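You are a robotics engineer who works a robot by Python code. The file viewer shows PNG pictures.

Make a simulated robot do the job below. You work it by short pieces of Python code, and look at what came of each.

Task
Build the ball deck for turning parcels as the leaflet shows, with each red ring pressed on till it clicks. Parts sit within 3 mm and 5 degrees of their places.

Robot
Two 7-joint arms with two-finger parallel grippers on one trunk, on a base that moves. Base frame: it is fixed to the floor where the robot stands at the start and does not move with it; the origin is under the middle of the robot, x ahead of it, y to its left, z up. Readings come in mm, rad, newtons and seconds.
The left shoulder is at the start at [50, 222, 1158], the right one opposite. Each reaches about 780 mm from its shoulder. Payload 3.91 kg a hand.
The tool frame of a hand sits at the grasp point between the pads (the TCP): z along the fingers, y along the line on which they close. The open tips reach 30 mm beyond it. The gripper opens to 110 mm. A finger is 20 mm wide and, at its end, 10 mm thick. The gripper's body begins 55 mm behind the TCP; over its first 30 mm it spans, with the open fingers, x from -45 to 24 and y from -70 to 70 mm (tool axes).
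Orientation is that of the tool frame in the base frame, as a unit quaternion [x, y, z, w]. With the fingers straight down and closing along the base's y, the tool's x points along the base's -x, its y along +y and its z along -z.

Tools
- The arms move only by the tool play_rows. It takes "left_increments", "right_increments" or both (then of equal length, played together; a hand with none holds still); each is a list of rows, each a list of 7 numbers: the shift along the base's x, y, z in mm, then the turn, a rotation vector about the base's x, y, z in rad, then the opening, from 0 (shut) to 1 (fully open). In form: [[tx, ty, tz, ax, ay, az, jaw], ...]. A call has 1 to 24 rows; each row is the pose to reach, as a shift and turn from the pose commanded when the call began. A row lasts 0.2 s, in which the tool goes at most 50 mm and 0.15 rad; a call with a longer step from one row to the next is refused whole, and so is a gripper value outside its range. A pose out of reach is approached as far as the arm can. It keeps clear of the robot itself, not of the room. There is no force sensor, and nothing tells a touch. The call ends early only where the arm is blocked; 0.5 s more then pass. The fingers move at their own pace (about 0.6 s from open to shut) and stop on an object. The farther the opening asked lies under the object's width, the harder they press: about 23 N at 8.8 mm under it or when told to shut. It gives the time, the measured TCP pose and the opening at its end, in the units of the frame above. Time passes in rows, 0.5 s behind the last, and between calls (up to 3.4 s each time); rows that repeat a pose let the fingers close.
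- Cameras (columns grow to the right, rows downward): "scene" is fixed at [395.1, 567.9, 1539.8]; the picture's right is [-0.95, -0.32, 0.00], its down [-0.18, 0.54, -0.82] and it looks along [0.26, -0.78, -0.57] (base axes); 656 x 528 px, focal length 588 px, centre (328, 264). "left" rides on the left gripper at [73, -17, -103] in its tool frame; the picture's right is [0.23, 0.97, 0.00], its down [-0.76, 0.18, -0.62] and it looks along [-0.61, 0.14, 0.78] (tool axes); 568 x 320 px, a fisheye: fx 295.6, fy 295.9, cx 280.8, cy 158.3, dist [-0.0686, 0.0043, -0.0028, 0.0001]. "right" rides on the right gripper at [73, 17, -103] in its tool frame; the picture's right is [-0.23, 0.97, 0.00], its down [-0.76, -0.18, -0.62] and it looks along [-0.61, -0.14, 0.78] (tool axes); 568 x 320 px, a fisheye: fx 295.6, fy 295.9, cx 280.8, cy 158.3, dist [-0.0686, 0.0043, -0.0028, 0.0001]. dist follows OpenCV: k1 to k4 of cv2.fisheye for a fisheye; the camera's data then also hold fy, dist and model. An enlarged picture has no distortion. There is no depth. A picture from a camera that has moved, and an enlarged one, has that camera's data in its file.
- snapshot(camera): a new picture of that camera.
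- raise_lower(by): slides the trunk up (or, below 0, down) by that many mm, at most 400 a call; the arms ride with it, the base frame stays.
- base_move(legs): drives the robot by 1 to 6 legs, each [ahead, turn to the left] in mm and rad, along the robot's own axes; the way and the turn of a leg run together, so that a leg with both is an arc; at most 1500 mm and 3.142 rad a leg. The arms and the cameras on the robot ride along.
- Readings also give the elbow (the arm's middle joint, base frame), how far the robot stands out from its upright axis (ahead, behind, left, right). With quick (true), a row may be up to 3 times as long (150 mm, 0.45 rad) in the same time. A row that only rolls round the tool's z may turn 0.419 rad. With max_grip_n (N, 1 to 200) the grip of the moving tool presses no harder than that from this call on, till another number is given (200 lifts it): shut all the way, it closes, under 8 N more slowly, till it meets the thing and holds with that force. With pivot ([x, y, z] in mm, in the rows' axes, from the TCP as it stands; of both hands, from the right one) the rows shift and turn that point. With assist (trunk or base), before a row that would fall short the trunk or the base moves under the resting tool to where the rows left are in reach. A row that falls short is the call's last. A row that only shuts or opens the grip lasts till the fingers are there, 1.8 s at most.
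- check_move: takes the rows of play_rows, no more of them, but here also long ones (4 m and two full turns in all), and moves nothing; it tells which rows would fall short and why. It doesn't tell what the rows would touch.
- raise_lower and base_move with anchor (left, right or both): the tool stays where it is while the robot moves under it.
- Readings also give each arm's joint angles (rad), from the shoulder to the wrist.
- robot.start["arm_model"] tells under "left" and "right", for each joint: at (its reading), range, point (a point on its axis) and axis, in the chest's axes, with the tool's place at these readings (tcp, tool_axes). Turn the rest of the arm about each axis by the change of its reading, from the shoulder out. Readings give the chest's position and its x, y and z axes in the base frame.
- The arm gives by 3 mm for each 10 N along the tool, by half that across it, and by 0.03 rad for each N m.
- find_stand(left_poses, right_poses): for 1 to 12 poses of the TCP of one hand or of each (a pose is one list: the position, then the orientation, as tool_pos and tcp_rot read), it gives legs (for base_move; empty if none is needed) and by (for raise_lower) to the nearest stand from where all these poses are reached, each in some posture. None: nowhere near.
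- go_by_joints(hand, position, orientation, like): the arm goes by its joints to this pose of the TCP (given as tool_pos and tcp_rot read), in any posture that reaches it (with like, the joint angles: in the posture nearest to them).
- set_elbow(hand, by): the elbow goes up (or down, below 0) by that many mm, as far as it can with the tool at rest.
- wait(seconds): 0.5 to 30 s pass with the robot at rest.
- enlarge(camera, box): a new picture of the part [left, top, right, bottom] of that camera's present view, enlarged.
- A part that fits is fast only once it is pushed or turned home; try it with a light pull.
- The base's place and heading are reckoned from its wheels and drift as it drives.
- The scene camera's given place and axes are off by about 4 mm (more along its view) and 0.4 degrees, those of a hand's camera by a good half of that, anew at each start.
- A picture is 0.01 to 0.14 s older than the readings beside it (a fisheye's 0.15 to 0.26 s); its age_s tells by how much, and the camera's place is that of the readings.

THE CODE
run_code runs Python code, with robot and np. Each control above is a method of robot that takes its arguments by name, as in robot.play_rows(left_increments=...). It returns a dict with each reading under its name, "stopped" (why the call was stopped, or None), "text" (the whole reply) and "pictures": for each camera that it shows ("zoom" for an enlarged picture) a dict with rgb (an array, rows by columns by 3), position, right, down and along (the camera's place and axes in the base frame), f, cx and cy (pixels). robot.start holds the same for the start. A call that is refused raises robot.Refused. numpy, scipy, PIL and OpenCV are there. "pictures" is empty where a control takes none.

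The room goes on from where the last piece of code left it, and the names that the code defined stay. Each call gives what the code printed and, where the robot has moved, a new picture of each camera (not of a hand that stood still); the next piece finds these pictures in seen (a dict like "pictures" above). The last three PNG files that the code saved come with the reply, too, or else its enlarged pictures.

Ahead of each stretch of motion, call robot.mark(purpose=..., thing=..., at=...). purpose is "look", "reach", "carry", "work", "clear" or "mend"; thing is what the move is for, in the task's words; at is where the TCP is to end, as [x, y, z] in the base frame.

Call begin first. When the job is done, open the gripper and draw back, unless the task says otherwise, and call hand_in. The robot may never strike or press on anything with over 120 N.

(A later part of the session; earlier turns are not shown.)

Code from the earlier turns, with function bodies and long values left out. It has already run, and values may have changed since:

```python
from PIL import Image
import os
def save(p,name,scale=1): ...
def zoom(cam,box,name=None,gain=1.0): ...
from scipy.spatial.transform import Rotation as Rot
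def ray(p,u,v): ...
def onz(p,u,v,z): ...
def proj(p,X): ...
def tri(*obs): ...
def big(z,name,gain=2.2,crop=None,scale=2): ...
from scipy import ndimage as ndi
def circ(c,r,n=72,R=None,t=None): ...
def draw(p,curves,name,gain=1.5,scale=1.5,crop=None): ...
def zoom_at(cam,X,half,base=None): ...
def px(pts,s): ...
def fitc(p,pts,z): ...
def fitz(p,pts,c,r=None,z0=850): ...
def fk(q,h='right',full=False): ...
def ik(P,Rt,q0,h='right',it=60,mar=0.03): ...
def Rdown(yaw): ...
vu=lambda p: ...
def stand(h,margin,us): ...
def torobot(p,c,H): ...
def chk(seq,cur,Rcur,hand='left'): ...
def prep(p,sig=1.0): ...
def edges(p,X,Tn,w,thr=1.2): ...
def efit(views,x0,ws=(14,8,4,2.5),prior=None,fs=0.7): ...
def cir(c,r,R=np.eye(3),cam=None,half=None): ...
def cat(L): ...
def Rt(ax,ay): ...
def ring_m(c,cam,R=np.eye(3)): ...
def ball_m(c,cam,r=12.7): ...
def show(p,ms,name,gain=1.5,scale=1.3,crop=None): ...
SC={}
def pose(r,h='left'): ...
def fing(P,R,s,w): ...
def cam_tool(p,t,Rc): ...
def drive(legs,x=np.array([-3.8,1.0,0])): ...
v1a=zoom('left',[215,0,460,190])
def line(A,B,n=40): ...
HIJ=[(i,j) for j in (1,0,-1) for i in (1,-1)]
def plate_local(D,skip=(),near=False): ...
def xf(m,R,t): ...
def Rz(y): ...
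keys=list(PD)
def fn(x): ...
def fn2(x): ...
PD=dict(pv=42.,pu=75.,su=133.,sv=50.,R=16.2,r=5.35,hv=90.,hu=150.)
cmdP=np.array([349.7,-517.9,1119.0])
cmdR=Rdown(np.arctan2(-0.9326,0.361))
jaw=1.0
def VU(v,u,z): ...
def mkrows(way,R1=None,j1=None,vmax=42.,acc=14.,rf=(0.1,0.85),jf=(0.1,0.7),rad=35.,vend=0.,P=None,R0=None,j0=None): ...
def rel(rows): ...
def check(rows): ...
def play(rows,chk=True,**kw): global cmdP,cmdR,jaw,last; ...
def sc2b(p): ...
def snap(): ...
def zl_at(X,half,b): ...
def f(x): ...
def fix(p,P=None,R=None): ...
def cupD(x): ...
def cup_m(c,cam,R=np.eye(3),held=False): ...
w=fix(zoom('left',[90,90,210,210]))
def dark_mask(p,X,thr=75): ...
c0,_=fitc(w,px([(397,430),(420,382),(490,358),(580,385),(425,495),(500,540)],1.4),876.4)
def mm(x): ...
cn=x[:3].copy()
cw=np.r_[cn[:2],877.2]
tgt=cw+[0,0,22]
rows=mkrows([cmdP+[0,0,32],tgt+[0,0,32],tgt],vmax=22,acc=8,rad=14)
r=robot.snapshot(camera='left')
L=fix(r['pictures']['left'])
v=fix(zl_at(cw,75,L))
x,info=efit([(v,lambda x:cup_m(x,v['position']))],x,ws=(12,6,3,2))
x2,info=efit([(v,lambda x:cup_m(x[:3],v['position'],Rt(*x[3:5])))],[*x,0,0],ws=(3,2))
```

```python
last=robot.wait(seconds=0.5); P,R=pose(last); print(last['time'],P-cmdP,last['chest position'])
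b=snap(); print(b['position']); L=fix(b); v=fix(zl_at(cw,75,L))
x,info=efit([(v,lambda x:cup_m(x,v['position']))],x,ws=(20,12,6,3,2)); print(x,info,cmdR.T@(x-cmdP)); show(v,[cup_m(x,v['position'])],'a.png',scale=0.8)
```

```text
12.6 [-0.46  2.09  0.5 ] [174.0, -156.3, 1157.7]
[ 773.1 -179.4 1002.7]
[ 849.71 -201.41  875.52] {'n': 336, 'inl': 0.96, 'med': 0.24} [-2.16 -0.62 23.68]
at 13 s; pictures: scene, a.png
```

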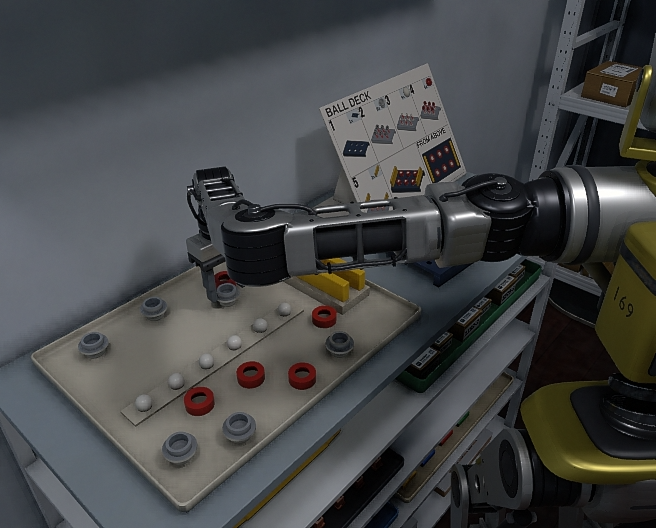

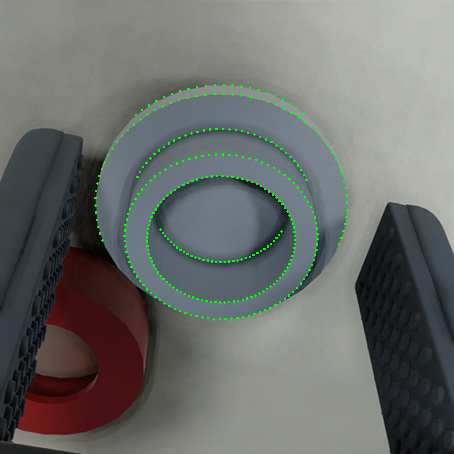

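```python
import inspect
def mkrows(way,R1=None,j1=None,vmax=44.,acc=14.,rf=(0.1,0.85),jf=(0.1,0.7),rad=35.,soft=2.4,P=None,R0=None,j0=None):
    P=cmdP if P is None else P; R0=cmdR if R0 is None else R0; j0=jaw if j0 is None else j0
    R1=R0 if R1 is None else R1; j1=j0 if j1 is None else j1
    W=[np.array(P,float)]+[np.array(w,float) for w in way]; pts=[W[0]]
    for i in range(1,len(W)-1):
        d0=W[i]-W[i-1]; d1=W[i+1]-W[i]; l0,l1=np.linalg.norm(d0),np.linalg.norm(d1)
        A=W[i]-d0/l0*min(rad*(1 if l0<100 else 2),l0*.5); B=W[i]+d1/l1*min(rad*(1 if l1<100 else 2),l1*.5)
        pts+=[(1-t)**2*A+2*t*(1-t)*W[i]+t*t*B for t in np.linspace(0,1,12)]
    pts=np.array(pts+[W[-1]]); s=np.r_[0,np.cumsum(np.linalg.norm(np.diff(pts,axis=0),axis=1)+1e-9)]; Ls=s[-1]
    rv=Rot.from_matrix(R1@R0.T).as_rotvec()
    for n in range(1,80):
        kk=np.arange(n)+.5; v=np.minimum.reduce([acc*(kk+.2),acc*0.9*(n-kk),soft*(n-kk)**2,vmax+0*kk])
        if v.sum()>=Ls and np.linalg.norm(rv)*1.5/(n*(rf[1]-rf[0]))<0.14: break
    ss=np.cumsum(v)/v.sum()*Ls; sm=lambda t,f:(lambda x:x*x*(3-2*x))(np.clip((t-f[0])/(f[1]-f[0]),0,1))
    rows=[]
    for i,q in enumerate(ss):
        t=(i+1)/n; p=np.array([np.interp(q,s,pts[:,c]) for c in range(3)])
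        rows.append((p,Rot.from_rotvec(rv*sm(t,rf)).as_matrix()@R0,float(j0+(j1-j0)*sm(t,jf))))
    return rows
tgt=x+[0,0,22.2]
robot.mark(purpose='reach',thing='first grey cup',at=tgt.tolist())
play([(tgt,cmdR,0.44),(tgt,cmdR,0.15)],chk=False)
L=fix(snap()); v=fix(zl_at(x,75,L))
def held_cup(x,p,P=None,R=None):
    m=cup_m(x[:3],p['position'],Rt(*x[3:5])); return m[0],m[1],m[2]&~finger_occ(p,m[0])
def finger_occ(p,X,w=None,mar=1.0):
    w=last['left_grip_width'] if w is None else w
    o=cmdR.T@(p['position']-cmdP); Q=(X-cmdP)@cmdR; d=Q-o; occ=np.zeros(len(X),bool)
    boxes=[([-45,-72,-200],[26,72,-53])]
    for s in (1,-1):
        for (z0,z1,th) in ((10,30.5,11),(-60,12,19)):
            y=sorted([s*(w/2+0.3),s*(w/2+th+mar)]); boxes.append(([-10-mar,y[0],z0],[10+mar,y[1],z1+mar]))
    for lo,hi in boxes:
        t0=(np.array(lo)-o)/(d+1e-9); t1=(np.array(hi)-o)/(d+1e-9)
        a_=np.minimum(t0,t1).max(1); b_=np.maximum(t0,t1).min(1); occ|=(a_<b_)&(a_<1)&(b_>0)
    return occ
x,info=efit([(v,lambda x:held_cup(x,v))],[*x,0,0],ws=(20,12,6,3,2)); print(x[:3],np.degrees(x[3:]),info,cmdR.T@(x[:3]-cmdP)); show(v,[held_cup(x,v)],'a.png')
```

```text
t 13.2 cmd [ 849.71 -201.41  897.72] read-cmd [-2.81 -0.59  1.18] [-0.25 -0.06 -0.27] grip 29.7 elbow [664.1, 11.1, 1145.2] q [ 1.74  1.74 -1.93  1.48  1.56 -1.37  0.47] chest [173.8, -156.3, 1157.7]
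[ 849.83 -201.45  874.89] [ 0.32 -0.33] {'n': 249, 'inl': 0.95, 'med': 0.26} [-0.13  0.02 22.83]
at 13 s; pictures: scene, left, a.png
```

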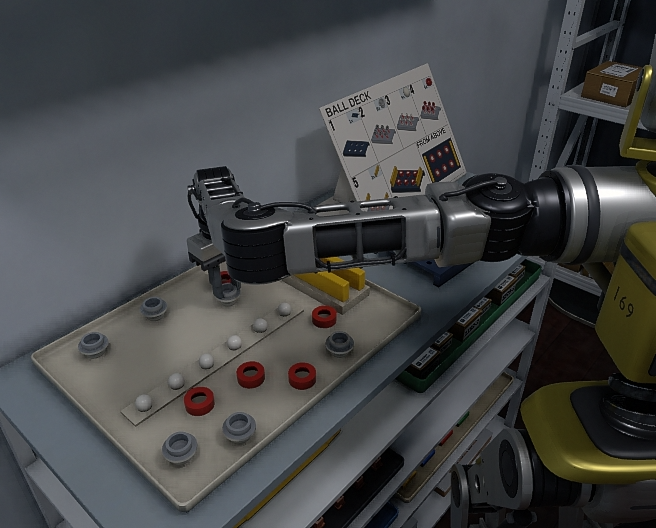

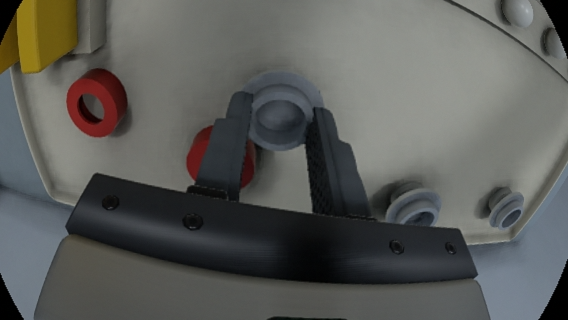

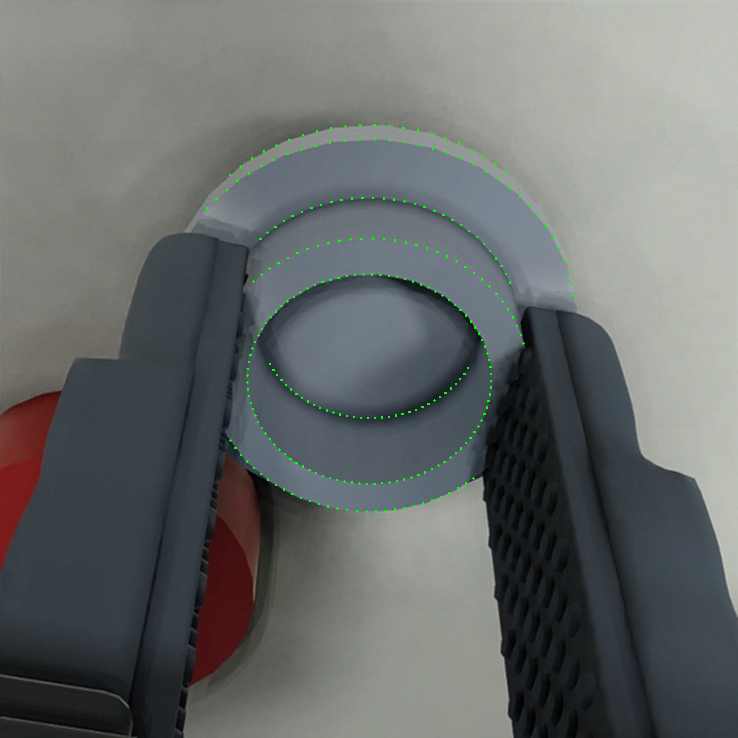

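```python
def plate_fit(pics,x0,skip=(),ws=(12,7,4,2.5),extra=None,occ=None):
    def mk(p):
        def fn(x):
            m=xf(plate_local(PD,skip),Rt(x[4],x[5])@Rz(x[3]),x[:3])
            return m[0],m[1],m[2]&~(occ(p,m[0]) if occ else np.zeros(len(m[0]),bool))
        return fn
    V=[(p,mk(p)) for p in pics]
    x,info=efit(V,x0,ws=ws); return x,info,V
v1f=fix(v1a,np.array([349.7,-517.9,1119.0]),Rdown(np.arctan2(-0.9326,0.361)))
xp,info,V=plate_fit([v1f],[493,-555,871.8,np.radians(-26.8),-0.009,0]); print(xp[:3],np.degrees(xp[3:]),info)
Rl=Rt(xp[4],xp[5]); pc=v1f['position']+Rl.T@(xp[:3]-v1f['position']); print('levelled',pc)
pyaw=xp[3]
def hole(n): i,j=HIJ[n]; return pc+Rz(pyaw)@np.array([i*42.,j*75.,0])
h=hole(2); hov=h+[0,0,53.8+14]
robot.mark(purpose='carry',thing='first grey cup into its hole',at=(h+[0,0,37]).tolist())
rows=mkrows([cmdP+[0,0,85],VU(725,-110,990),hov+[0,0,45],hov]); print(len(rows))
play(rows)
L=fix(snap()); v=fix(zl_at(cmdP+[0,0,-23],75,L)); w=fix(zoom('left',[60,0,500,200]))
big(w,'b.png',1.8,scale=1.6)
x,info=efit([(v,lambda x:held_cup(x,v))],[*(cmdP+[0,0,-22.8]),0,0],ws=(20,12,6,3,2)); print(x[:3],np.degrees(x[3:]),info,cmdR.T@(x[:3]-cmdP)); show(v,[held_cup(x,v)],'a.png')
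```

```text
[ 492.34 -554.29  872.34] [-26.88  -0.46  -0.16] {'n': 960, 'inl': 0.98, 'med': 0.12}
levelled [ 491.38 -551.46  871.03]
18
t 17.1 cmd [ 528.84 -570.46  938.83] read-cmd [ 0.16 -0.14  0.77] [-0.16 -0.2  -0.27] grip 29.6 elbow [630.1, -306.8, 1177.5] q [ 1.66  0.6  -1.81  1.44  1.67 -1.4   1.55] chest [173.2, -154.9, 1156.6]
[ 529.02 -570.47  915.99] [ 0.14 -0.21] {'n': 275, 'inl': 0.98, 'med': 0.19} [-0.17  0.07 22.84]
at 17 s; pictures: scene, left, b.png, a.png
```

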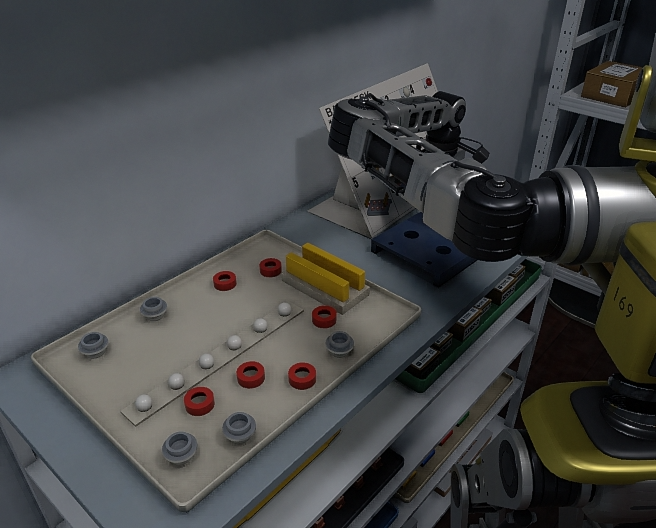

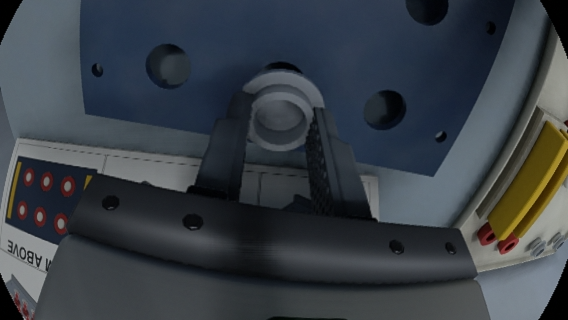

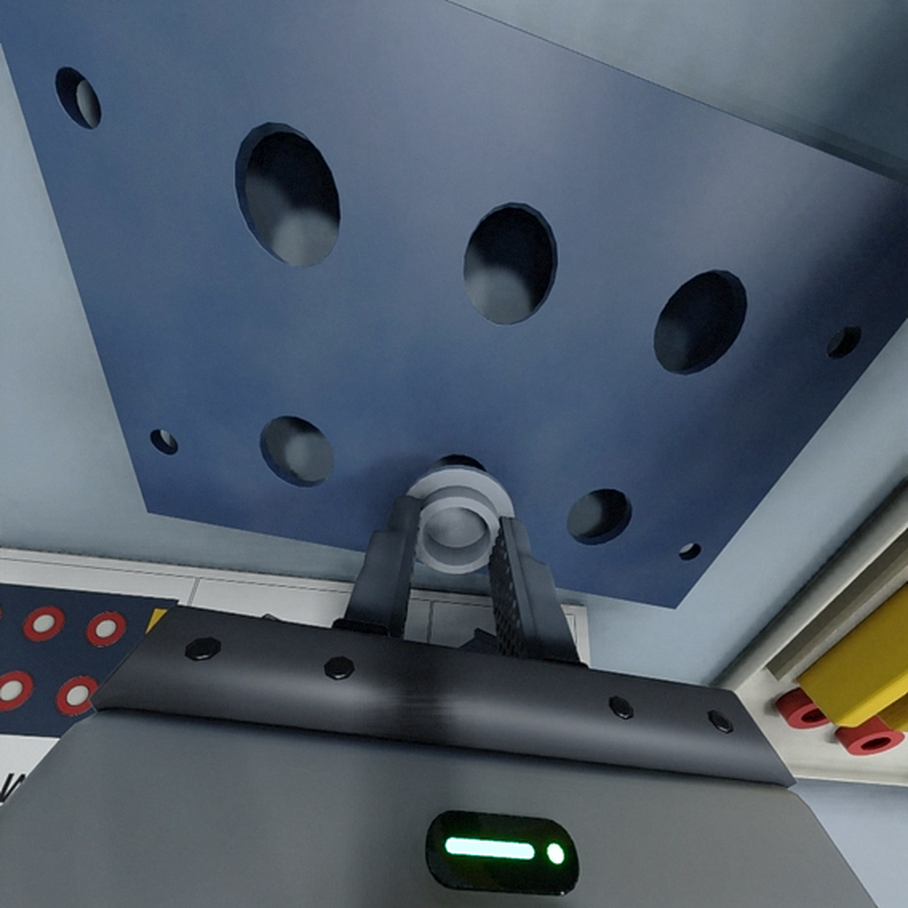

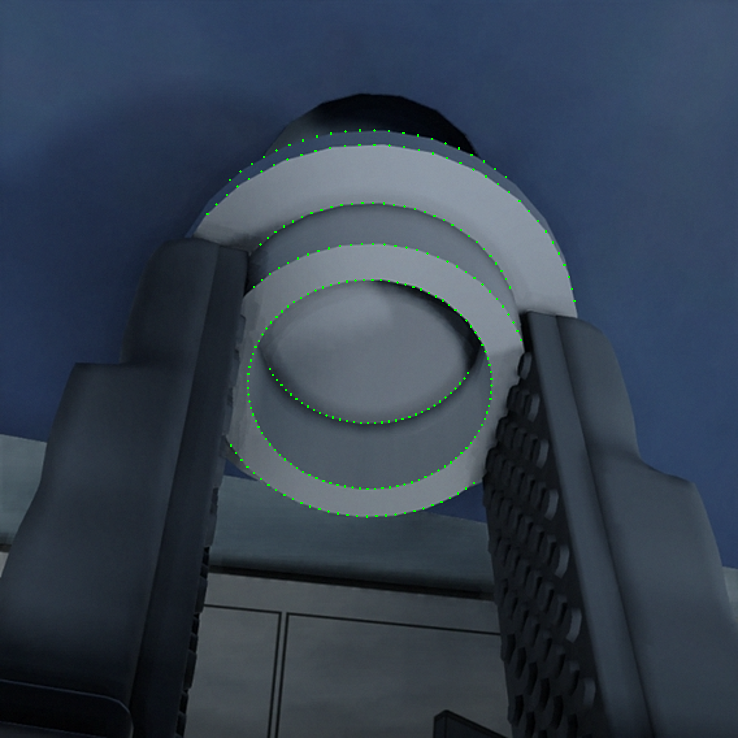

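```python
def cyl_occ(p,X,c,r,z0,z1):
    # does the sight line to X pass through an upright cylinder (centre c, from z0 to z1)?
    o=p['position']; occ=np.zeros(len(X),bool)
    for z in np.linspace(z0,z1,max(2,int(abs(z1-z0)/3)+1)):
        t=(z-o[2])/(X[:,2]-o[2]); Q=o+(X-o)*t[:,None]; occ|=(np.hypot(*(Q[:,:2]-c[:2]).T)<r)&(t<1)
    return occ
xh=x.copy()
occ=lambda p,X: finger_occ(p,X,mar=2)|cyl_occ(p,X,xh[:3],25.5,xh[2]-14,xh[2]-10)|cyl_occ(p,X,xh[:3],19,xh[2]-10,xh[2])
xp,info,V=plate_fit([w],[*pc,pyaw,0,0],occ=occ); print(xp[:3],np.degrees(xp[3:]),info)
w2=fix(zoom('left',[130,20,430,170]))
xp,info,V=plate_fit([w,w2,v],xp,occ=occ,ws=(4,2.5,2)); print(xp[:3],np.degrees(xp[3:]),info)
show(w,[V[0][1](xp)],'a.png',1.8,1.5); show(v,[V[2][1](xp)],'b.png',1.8,1.3)
Rp=Rt(xp[4],xp[5])@Rz(xp[3])
bot=xh[:3]-31*Rt(*xh[3:5])[:,2]
print('stem bottom rel hole',Rp.T@(bot-xp[:3])-[42,0,0],'rim',Rp.T@(xh[:3]-xp[:3])-[42,0,0])
def fn(x):
    D=dict(zip(keys,[x[6],75]+list(x[7:]))); m=xf(plate_local(D),Rt(x[4],x[5])@Rz(x[3]),x[:3]); return m[0],m[1],m[2]&~occ(w,m[0])
x,info=efit([(w,fn),(w2,fn)],[*xp,42,133,50,16.2,5.35,90,150],ws=(2.5,2)); print(x,info)
```

```text
[ 491.02 -551.3   870.47] [-26.71  -0.07  -0.17] {'n': 840, 'inl': 0.95, 'med': 0.16}
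[ 491.1  -551.28  870.52] [-26.7   -0.11  -0.23] {'n': 1284, 'inl': 0.96, 'med': 0.22}
stem bottom rel hole [ 0.63  0.02 14.28] rim [ 0.71 -0.09 45.28]
[ 491.12 -551.25  870.52   -0.47   -0.     -0.     42.01  133.01   49.96   16.33    5.49   89.99  149.91] {'n': 1255, 'inl': 0.97, 'med': 0.18}
at 17 s; pictures: a.png, b.png
```

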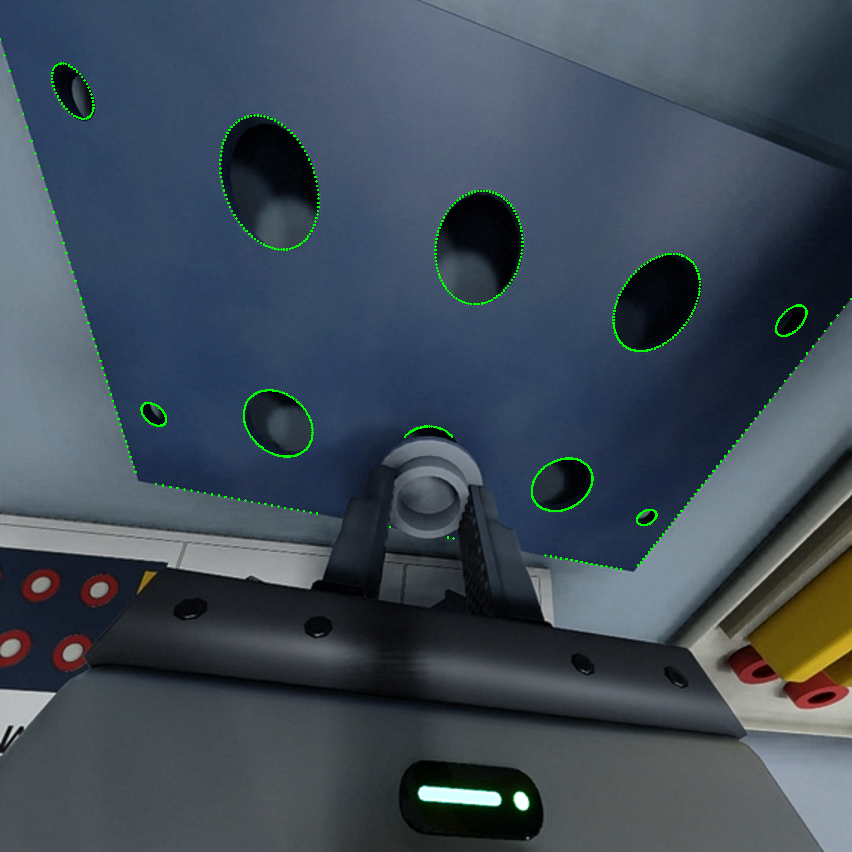

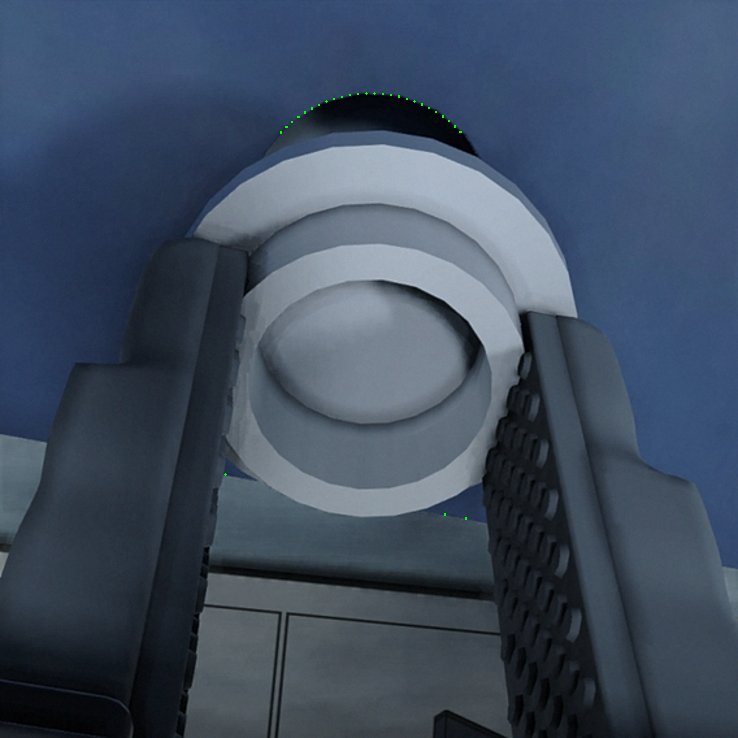

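```python
PD.update(R=16.33,r=5.48)
pc=xp[:3].copy(); pyaw=xp[3]
d=-Rz(pyaw)@np.array([0.63,0.02,0])
rows=mkrows([cmdP+d+[0,0,-6],cmdP+d+[0,0,-32.3]],vmax=8,acc=4,rad=3,soft=1.6); print(len(rows))
play(rows)
def look_cup(name='a.png',skip=(),placed=()):
    L=fix(snap()); v=fix(zl_at(cmdP+cmdR@[0,0,23],75,L)); w=fix(zoom('left',[60,0,500,200])); w2=fix(zoom('left',[100,20,460,190]))
    xh,i1=efit([(v,lambda x:held_cup(x,v))],[*(cmdP+cmdR@[0,0,22.5]),0,0],ws=(20,12,6,3,2))
    def occ(p,X):
        o=finger_occ(p,X,mar=2)|cyl_occ(p,X,xh[:3],25.5,xh[2]-14,xh[2]-10)|cyl_occ(p,X,xh[:3],19,xh[2]-10,xh[2])
        for n in placed: o|=cyl_occ(p,X,hole(n),26,pc[2]+.1,pc[2]+4)|cyl_occ(p,X,hole(n),19.5,pc[2]+4,pc[2]+14)
        return o
    xp,i2,V=plate_fit([w,w2],[*pc,pyaw,0,0],skip=tuple(skip)+tuple(placed),occ=occ,ws=(12,7,4,2.5,2))
    Rp=Rt(xp[4],xp[5])@Rz(xp[3]); ax=Rt(*xh[3:5])[:,2]
    print('cup in tool',cmdR.T@(xh[:3]-cmdP),i1,'plate',xp[:3],np.degrees(xp[3:]),i2)
    rim=Rp.T@(xh[:3]-xp[:3]); bot=Rp.T@(xh[:3]-31*ax-xp[:3]); print('rim in plate',rim,'bottom',bot)
    show(v,[held_cup(xh,v)],'t1.png',scale=1); show(w,[V[0][1](xp)],'t2.png',1.8,1)
    Image.fromarray(np.hstack([np.array(Image.open(t)) for t in ('t1.png','t2.png')])).save(name); os.remove('t1.png'); os.remove('t2.png')
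    return xh,xp,rim,bot
xh,xp,rim,bot=look_cup(skip=(2,))
```

```text
7
t 18.7 cmd [ 528.27 -570.19  906.53] read-cmd [-0.67 -0.81  1.37] [-0.25 -0.06 -0.27] grip 29.6 elbow [632.0, -308.8, 1161.2] q [ 1.6   0.59 -1.82  1.42  1.63 -1.35  1.55] chest [173.0, -154.4, 1156.8]
cup in tool [-0.2   0.09 22.9 ] {'n': 276, 'inl': 0.99, 'med': 0.2} plate [ 491.37 -551.4   869.24] [-26.69  -0.09  -0.1 ] {'n': 1210, 'inl': 0.96, 'med': 0.18}
rim in plate [41.64 -0.14 14.29] bottom [ 41.68  -0.02 -16.71]
at 19 s; pictures: scene, left, a.png
```

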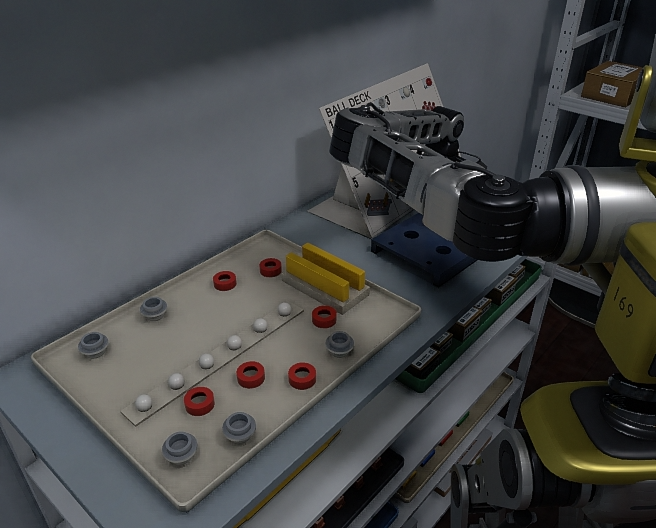

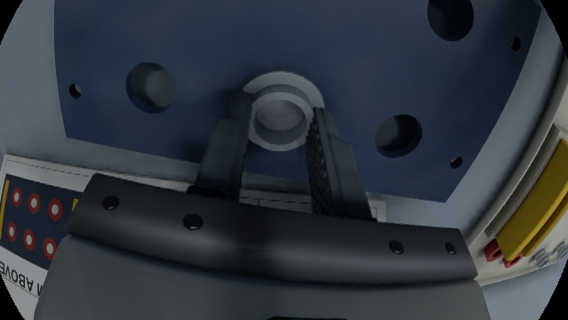

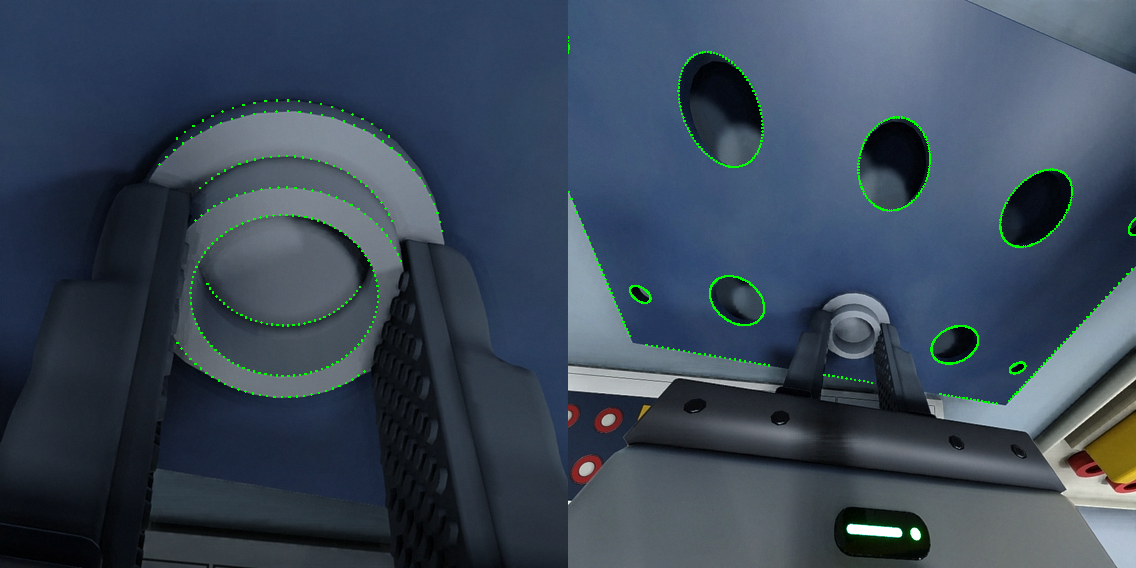

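```python
def Rh(yaw,tilt=0.): return Rz(yaw)@Rot.from_euler('y',-tilt).as_matrix()@np.diag([-1.,1,-1])
def sc2b(p): return np.array(p)+np.array([-4.,2.,3.])
MOD={'r':ring_m,'b':lambda c,cam:ball_m(c,cam,12.5),'c':cup_m}
def look_part(kind,guess,name='a.png',half=70,ws=(40,28,18,10,5,3,2),zfix=None):
    L=fix(snap()); v=fix(zl_at(guess,half,L)); mod=MOD[kind]
    def fn(x):
        m=mod(x,v['position']); return m[0],m[1],m[2]&~finger_occ(v,m[0])
    best=None
    # coarse search by edge score, then fine fit
    g=prep(v); gm=ndi.gaussian_filter(np.minimum(np.sqrt(sum(ndi.sobel(g[...,c],0)**2+ndi.sobel(g[...,c],1)**2 for c in range(3))),40),3.5)
    m=fn(np.array(guess)); X=m[0][m[2]]
    for dx in np.arange(-10,10.1,0.7):
        for dy in np.arange(-10,10.1,0.7):
            uv=proj(v,X+[dx,dy,0]); s_=ndi.map_coordinates(gm,[uv[:,1],uv[:,0]],order=1).mean()
            if best is None or s_>best[0]: best=(s_,dx,dy)
    x,info=efit([(v,fn)],np.array(guess)+[best[1],best[2],0],ws=(12,8,5,3,2))
    print(kind,'at',x,'guess err',x-guess,info,'tool',cmdR.T@(x-cmdP))
    if name: show(v,[fn(x)],name,scale=0.9)
    return x,info
def release(j,thing,to):
    robot.mark(purpose='clear',thing=thing,at=list(map(float,to)))
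    play([(cmdP.copy(),cmdR,j)],chk=False)
c=sc2b(SC['cup1']); hov=c+[0,0,54]
rows=mkrows([cmdP+[0,0,65],VU(730,-110,975),VU(850,130,965),hov+[0,0,28],hov],j0=0.47,j1=0.5); print(len(rows),check(rows+mkrows([c+[0,0,22]],P=hov)))
```

```text
21 every row is in reach
at 19 s; pictures: scene
```

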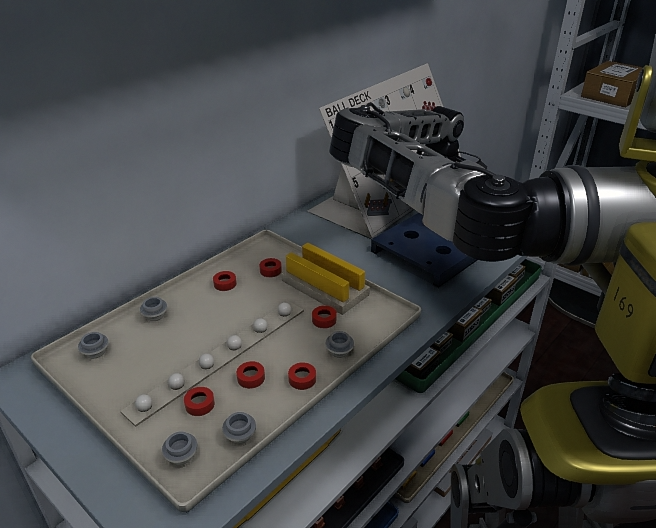

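```python
def stepjaw(rows,j0,j1,at=0.3):
    return [(p,R,j1 if (i+1)/len(rows)>=at else j0) for i,(p,R,_) in enumerate(rows)]
release(0.5,'first grey cup',cmdP)
robot.mark(purpose='reach',thing='second grey cup',at=(c+[0,0,22]).tolist())
play(mkrows([cmdP+[0,0,65],VU(730,-110,975),VU(850,130,965),hov+[0,0,28],hov]))
x,info=look_part('c',c)
```

```text
t 19.2 cmd [ 528.27 -570.19  906.53] read-cmd [-0.17 -0.91 -0.13] [-0.25 -0.06 -0.27] grip 54.8 elbow [629.5, -308.9, 1159.1] q [ 1.6   0.59 -1.82  1.42  1.63 -1.34  1.55] chest [173.1, -154.8, 1156.6]
t 23.7 cmd [ 957.15 -122.13  929.  ] read-cmd [ 0.15 -1.67 -0.6 ] [ 0.    0.   -0.27] grip 54.8 elbow [684.0, -35.2, 1152.5] q [ 1.66  1.56 -1.86  0.75  1.72 -1.44 -0.09] chest [173.6, -155.7, 1156.4]
c at [ 955.82 -117.17  874.96] guess err [-1.33  4.96 -0.04] {'n': 339, 'inl': 0.99, 'med': 0.25} tool [ 3.43  3.83 54.04]
at 24 s; pictures: scene, left, a.png
```

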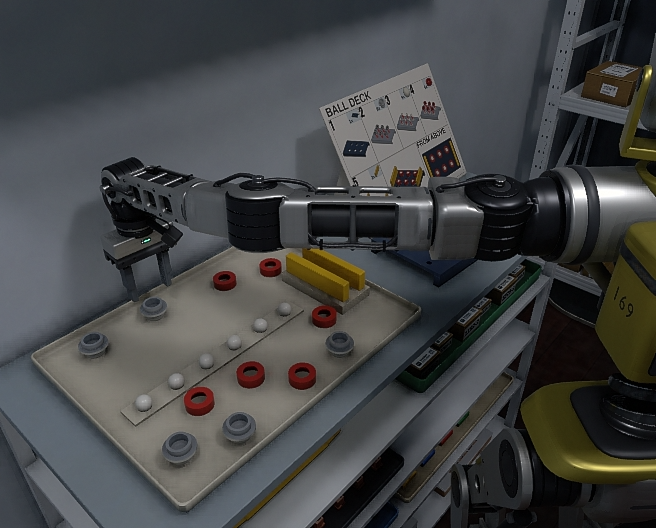

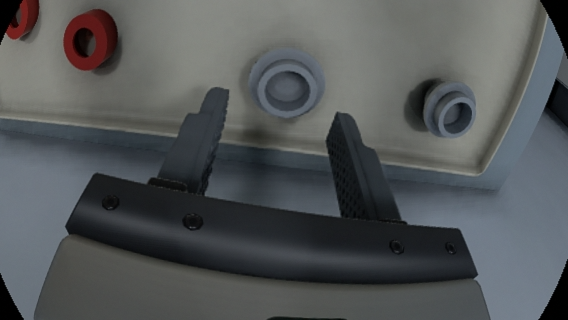

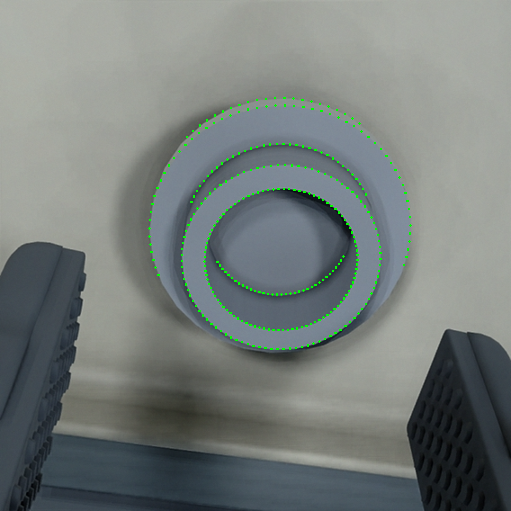

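```python
def descend_grip(kind,x,above,jshut,wexp,tol=2.2):
    # x: the part's reference point; above: TCP offset from it (vector, base axes)
    tgt=x+np.array(above,float); dz=cmdP[2]-tgt[2]
    play(mkrows([tgt+[0,0,dz*0.55],tgt],vmax=14,acc=7,rad=10,soft=2.0))
    x2,info=look_part(kind,x,name='a.png',half=75)
    e=cmdR.T@(x2+above-cmdP)
    if info['inl']<0.75 or np.abs(e).max()>tol: raise RuntimeError('part not where expected '+str(e))
    play([(cmdP.copy(),cmdR,jshut)],chk=False)
    if abs(last['left_grip_width']-wexp)>3.5: raise RuntimeError('unexpected width')
descend_grip('c',x,[0,0,22],0.15,30.5)
h=hole(0); hov=h+[0,0,53+13]
robot.mark(purpose='carry',thing='second grey cup into its hole',at=(h+[0,0,36]).tolist())
play(mkrows([cmdP+[0,0,75],VU(800,50,988),VU(728,-120,985),hov+[0,0,42],hov]))
xh,xp,rim,bot=look_cup('b.png',placed=(2,))
```

```text
t 25.1 cmd [ 955.82 -117.17  896.96] read-cmd [-0.92 -1.93  0.84] [ 0.    0.   -0.27] grip 54.8 elbow [685.2, -37.3, 1149.6] q [ 1.56  1.55 -1.92  0.74  1.84 -1.33 -0.11] chest [173.6, -155.7, 1156.4]
c at [ 955.77 -119.83  875.8 ] guess err [-0.05 -2.67  0.84] {'n': 336, 'inl': 0.97, 'med': 0.27} tool [-1.15 -2.41 21.16]
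Traceback (most recent call last):
  File "code39", line 11, in <module>
    descend_grip('c',x,[0,0,22],0.15,30.5)
    ~~~~~~~~~~~~^^^^^^^^^^^^^^^^^^^^^^^^^^
  File "code39", line 8, in descend_grip
    if info['inl']<0.75 or np.abs(e).max()>tol: raise RuntimeError('part not where expected '+str(e))
                                                ^^^^^^^^^^^^^^^^^^^^^^^^^^^^^^^^^^^^^^^^^^^^^^^^^^^^^
RuntimeError: part not where expected [-1.15 -2.41 -0.84]
at 25 s; pictures: scene, left, a.png
```

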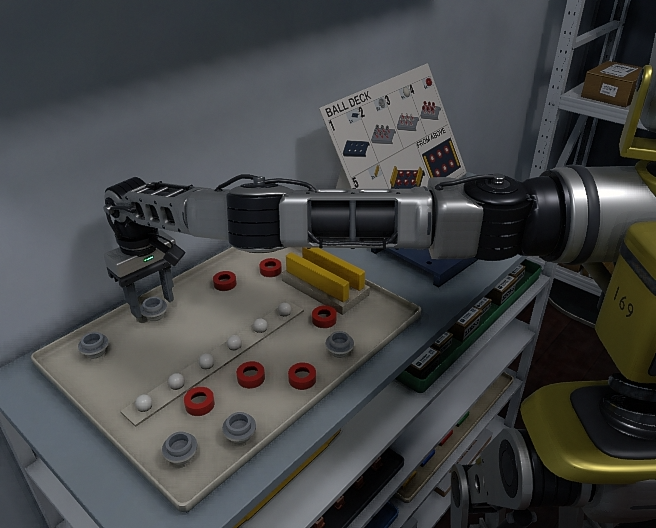

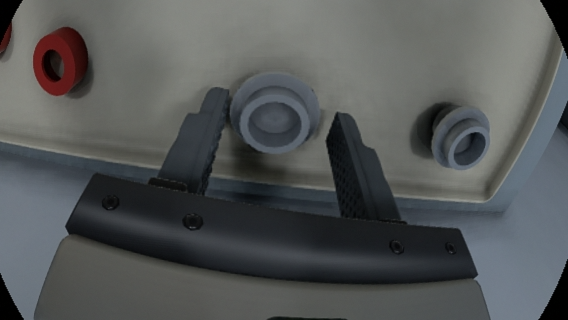

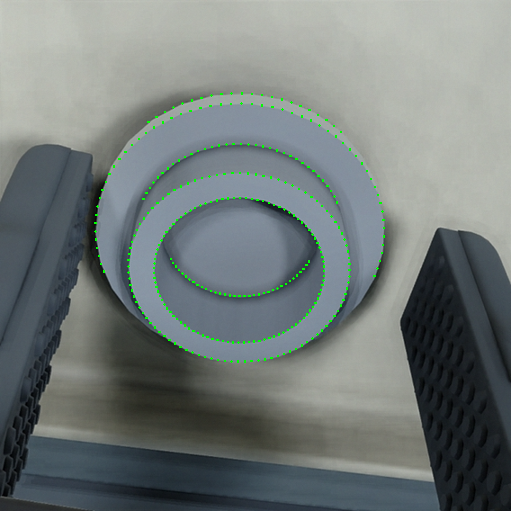

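```python
def close_on(tgt,jshut,wexp):
    if np.linalg.norm(tgt-cmdP)>1.2: play([(tgt,cmdR,jaw),(tgt,cmdR,jshut)],chk=False)
    else: play([(cmdP.copy(),cmdR,jshut)],chk=False)
    if abs(last['left_grip_width']-wexp)>3.5: raise RuntimeError('unexpected width')
def descend_grip(kind,x,above,jshut,wexp,tol=3.5):
    tgt=x+np.array(above,float); dz=cmdP[2]-tgt[2]
    play(mkrows([tgt+[0,0,dz*0.55],tgt],vmax=14,acc=7,rad=10,soft=2.0))
    x2,info=look_part(kind,x,name='a.png',half=75)
    e=cmdR.T@(x2+above-cmdP)
    if info['inl']<0.75 or np.abs(e).max()>tol: raise RuntimeError('part not where expected '+str(e))
    close_on(x2+above,jshut,wexp)
close_on(np.array([955.77,-119.83,897.6]),0.15,30.5)
h=hole(0); hov=h+[0,0,53+13]
robot.mark(purpose='carry',thing='second grey cup into its hole',at=(h+[0,0,36]).tolist())
play(mkrows([cmdP+[0,0,75],VU(800,50,988),VU(728,-120,987),hov+[0,0,50],hov]))
xh,xp,rim,bot=look_cup('b.png',placed=(2,))
```

```text
t 25.8 cmd [ 955.77 -119.83  897.6 ] read-cmd [ 1.53 -0.27  0.6 ] [ 0.    0.   -0.27] grip 32.0 elbow [686.7, -41.2, 1152.5] q [ 1.57  1.54 -1.92  0.73  1.84 -1.34 -0.11] chest [173.6, -155.7, 1156.4]
t 30.1 cmd [ 562.32 -503.15  936.52] read-cmd [ 0.68  1.05 -0.72] [ 0.    0.   -0.27] grip 32.0 elbow [674.0, -239.9, 1163.3] q [ 1.6   0.86 -1.72  1.7   1.57 -1.44  1.57] chest [174.4, -156.0, 1159.3]
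cup in tool [ 0.35  0.09 22.63] {'n': 283, 'inl': 0.98, 'med': 0.19} plate [ 491.9  -553.77  870.92] [-26.65  -0.27  -0.27] {'n': 898, 'inl': 0.95, 'med': 0.22}
rim in plate [40.16 76.83 42.87] bottom [40.1  76.92 11.87]
at 30 s; pictures: scene, left, b.png
```

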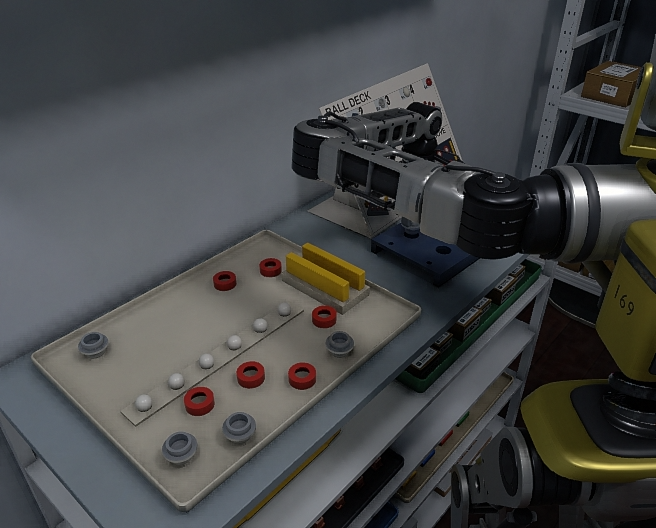

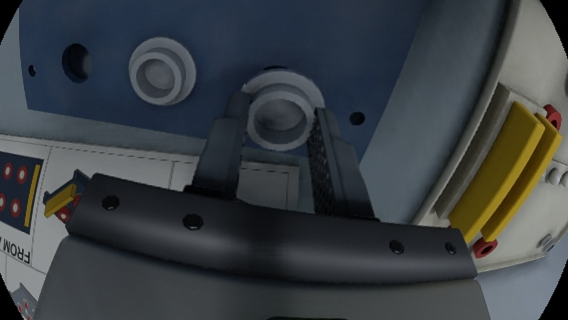

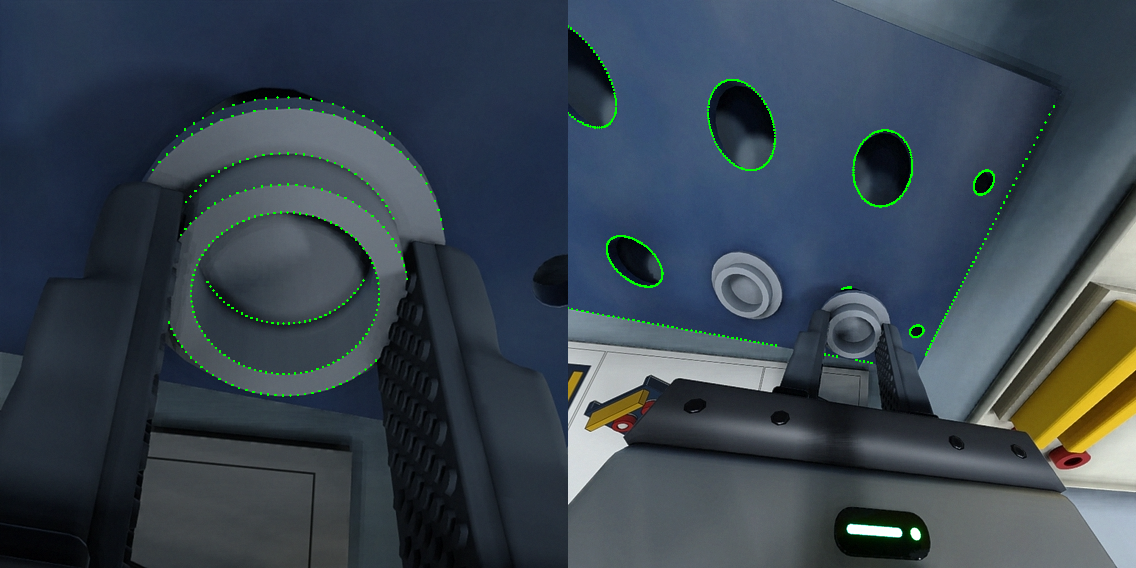

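```python
def err(n,p): i,j=HIJ[n]; return np.array([i*42.-p[0],j*75.-p[1],0])
d=0.5*Rz(pyaw)@err(0,bot); print(d)
play(mkrows([cmdP+d+[0,0,-(bot[2]-3)]],vmax=8,acc=4,soft=1.6))
xh,xp,rim,bot=look_cup('b.png',placed=(2,)); print(err(0,bot))
```

```text
[ 0.42 -1.29  0.  ]
t 31.1 cmd [ 562.74 -504.44  927.65] read-cmd [-0.64 -0.56 -2.45] [ 0.    0.   -0.27] grip 32.0 elbow [672.1, -239.5, 1158.6] q [ 1.58  0.86 -1.72  1.69  1.56 -1.43  1.57] chest [174.4, -156.0, 1159.3]
cup in tool [ 0.35  0.09 22.64] {'n': 285, 'inl': 0.96, 'med': 0.19} plate [ 491.45 -552.4   871.04] [-26.64  -0.22  -0.33] {'n': 844, 'inl': 0.95, 'med': 0.21}
rim in plate [42.1  74.9  33.75] bottom [42.03 74.94  2.75]
[-0.03  0.06  0.  ]
at 31 s; pictures: scene, left, b.png
```

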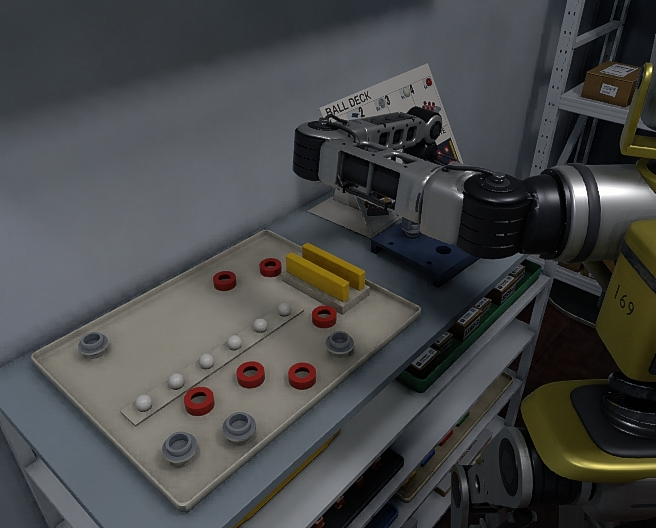

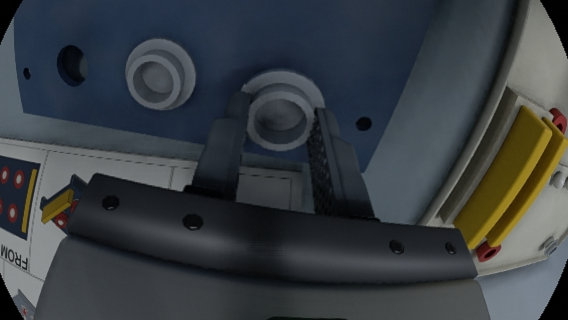

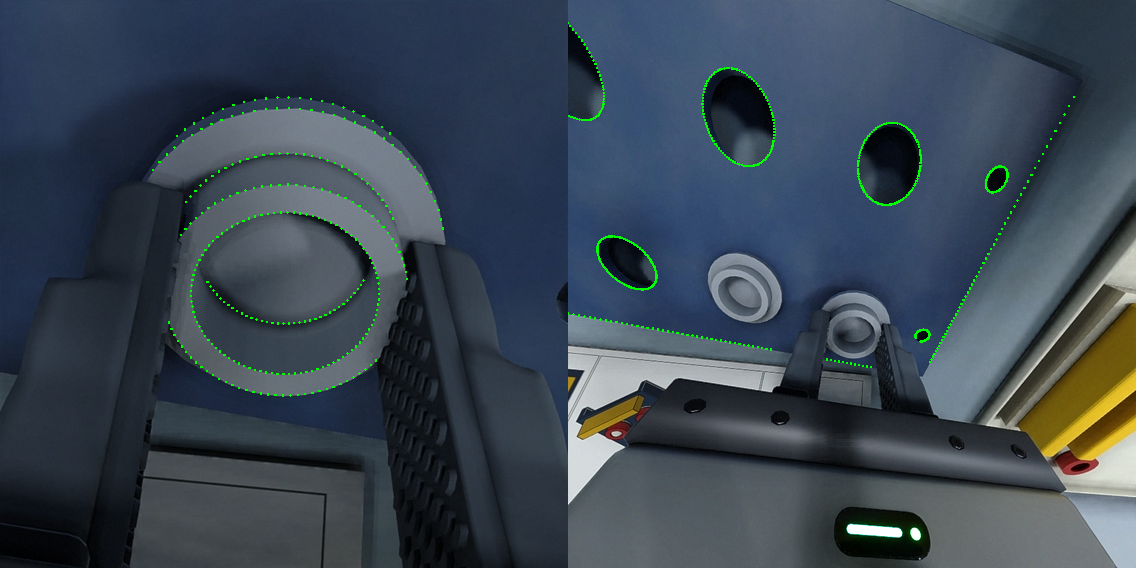

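```python
def seat_cup(n,rim,bot,placed):
    d=Rz(pyaw)@err(n,bot)
    play(mkrows([cmdP+d+[0,0,-2],cmdP+d+[0,0,-(rim[2]-14.2+1.0)]],vmax=8,acc=4,rad=1,soft=2.4))
    xh,xp,rim,bot=look_cup('b.png',skip=(n,),placed=placed)
    if abs(rim[2]-14.3)>0.7 or np.abs(err(n,rim)).max()>1.5: raise RuntimeError('not seated')
pc=np.array([491.3,-551.9,870.8]); pyaw=np.radians(-26.66)
seat_cup(0,rim,bot,(2,))
c=SC['cup0']+[-6,4.3,3.5]; R1=Rh(np.radians(8),np.radians(14)); above=np.array([0,0,-6.3])-30*R1[:,2]
hov=c+above+[0,0,32]
rows=mkrows([cmdP+[0,0,65],VU(735,-100,975),VU(840,200,968),hov+[0,0,36],hov],R1,rf=(0.25,0.8),j0=0.5)
print(check(rows+mkrows([c+above],P=hov,R0=R1)))
release(0.5,'second grey cup',cmdP)
robot.mark(purpose='reach',thing='third grey cup',at=(c+above).tolist())
play(rows)
x,info=look_part('c',c)
```

```text
t 32.4 cmd [ 562.74 -504.37  907.1 ] read-cmd [ 0.06 -1.53  1.8 ] [-0.14 -0.08 -0.27] grip 32.0 elbow [672.2, -246.7, 1148.6] q [ 1.54  0.85 -1.73  1.68  1.53 -1.39  1.57] chest [174.3, -155.7, 1159.4]
cup in tool [ 0.32  0.11 22.61] {'n': 287, 'inl': 0.94, 'med': 0.22} plate [ 491.6  -552.63  870.41] [-26.68  -0.22  -0.28] {'n': 753, 'inl': 0.93, 'med': 0.24}
rim in plate [41.66 75.15 13.91] bottom [ 41.66  75.22 -17.09]
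every row is in reach
t 33.0 cmd [ 562.74 -504.37  907.1 ] read-cmd [ 0.16  0.97 -0.4 ] [ 0.    0.   -0.27] grip 54.9 elbow [672.9, -244.3, 1149.7] q [ 1.54  0.85 -1.73  1.68  1.53 -1.39  1.57] chest [174.3, -155.9, 1159.3]
t 37.6 cmd [991.73  -4.1  930.31] read-cmd [-0.43 -2.7   0.39] [0.15 0.19 0.11] grip 54.9 elbow [661.4, 19.6, 1140.0] q [ 1.75  1.77 -1.84  0.76  1.54 -1.25  0.34] chest [174.0, -154.8, 1154.5]
c at [999.79  -1.91 875.04] guess err [ 0.87  1.18 -0.46] {'n': 337, 'inl': 0.91, 'med': 0.3} tool [ 5.34  1.04 55.63]
at 38 s; pictures: scene, left, b.png, a.png
```

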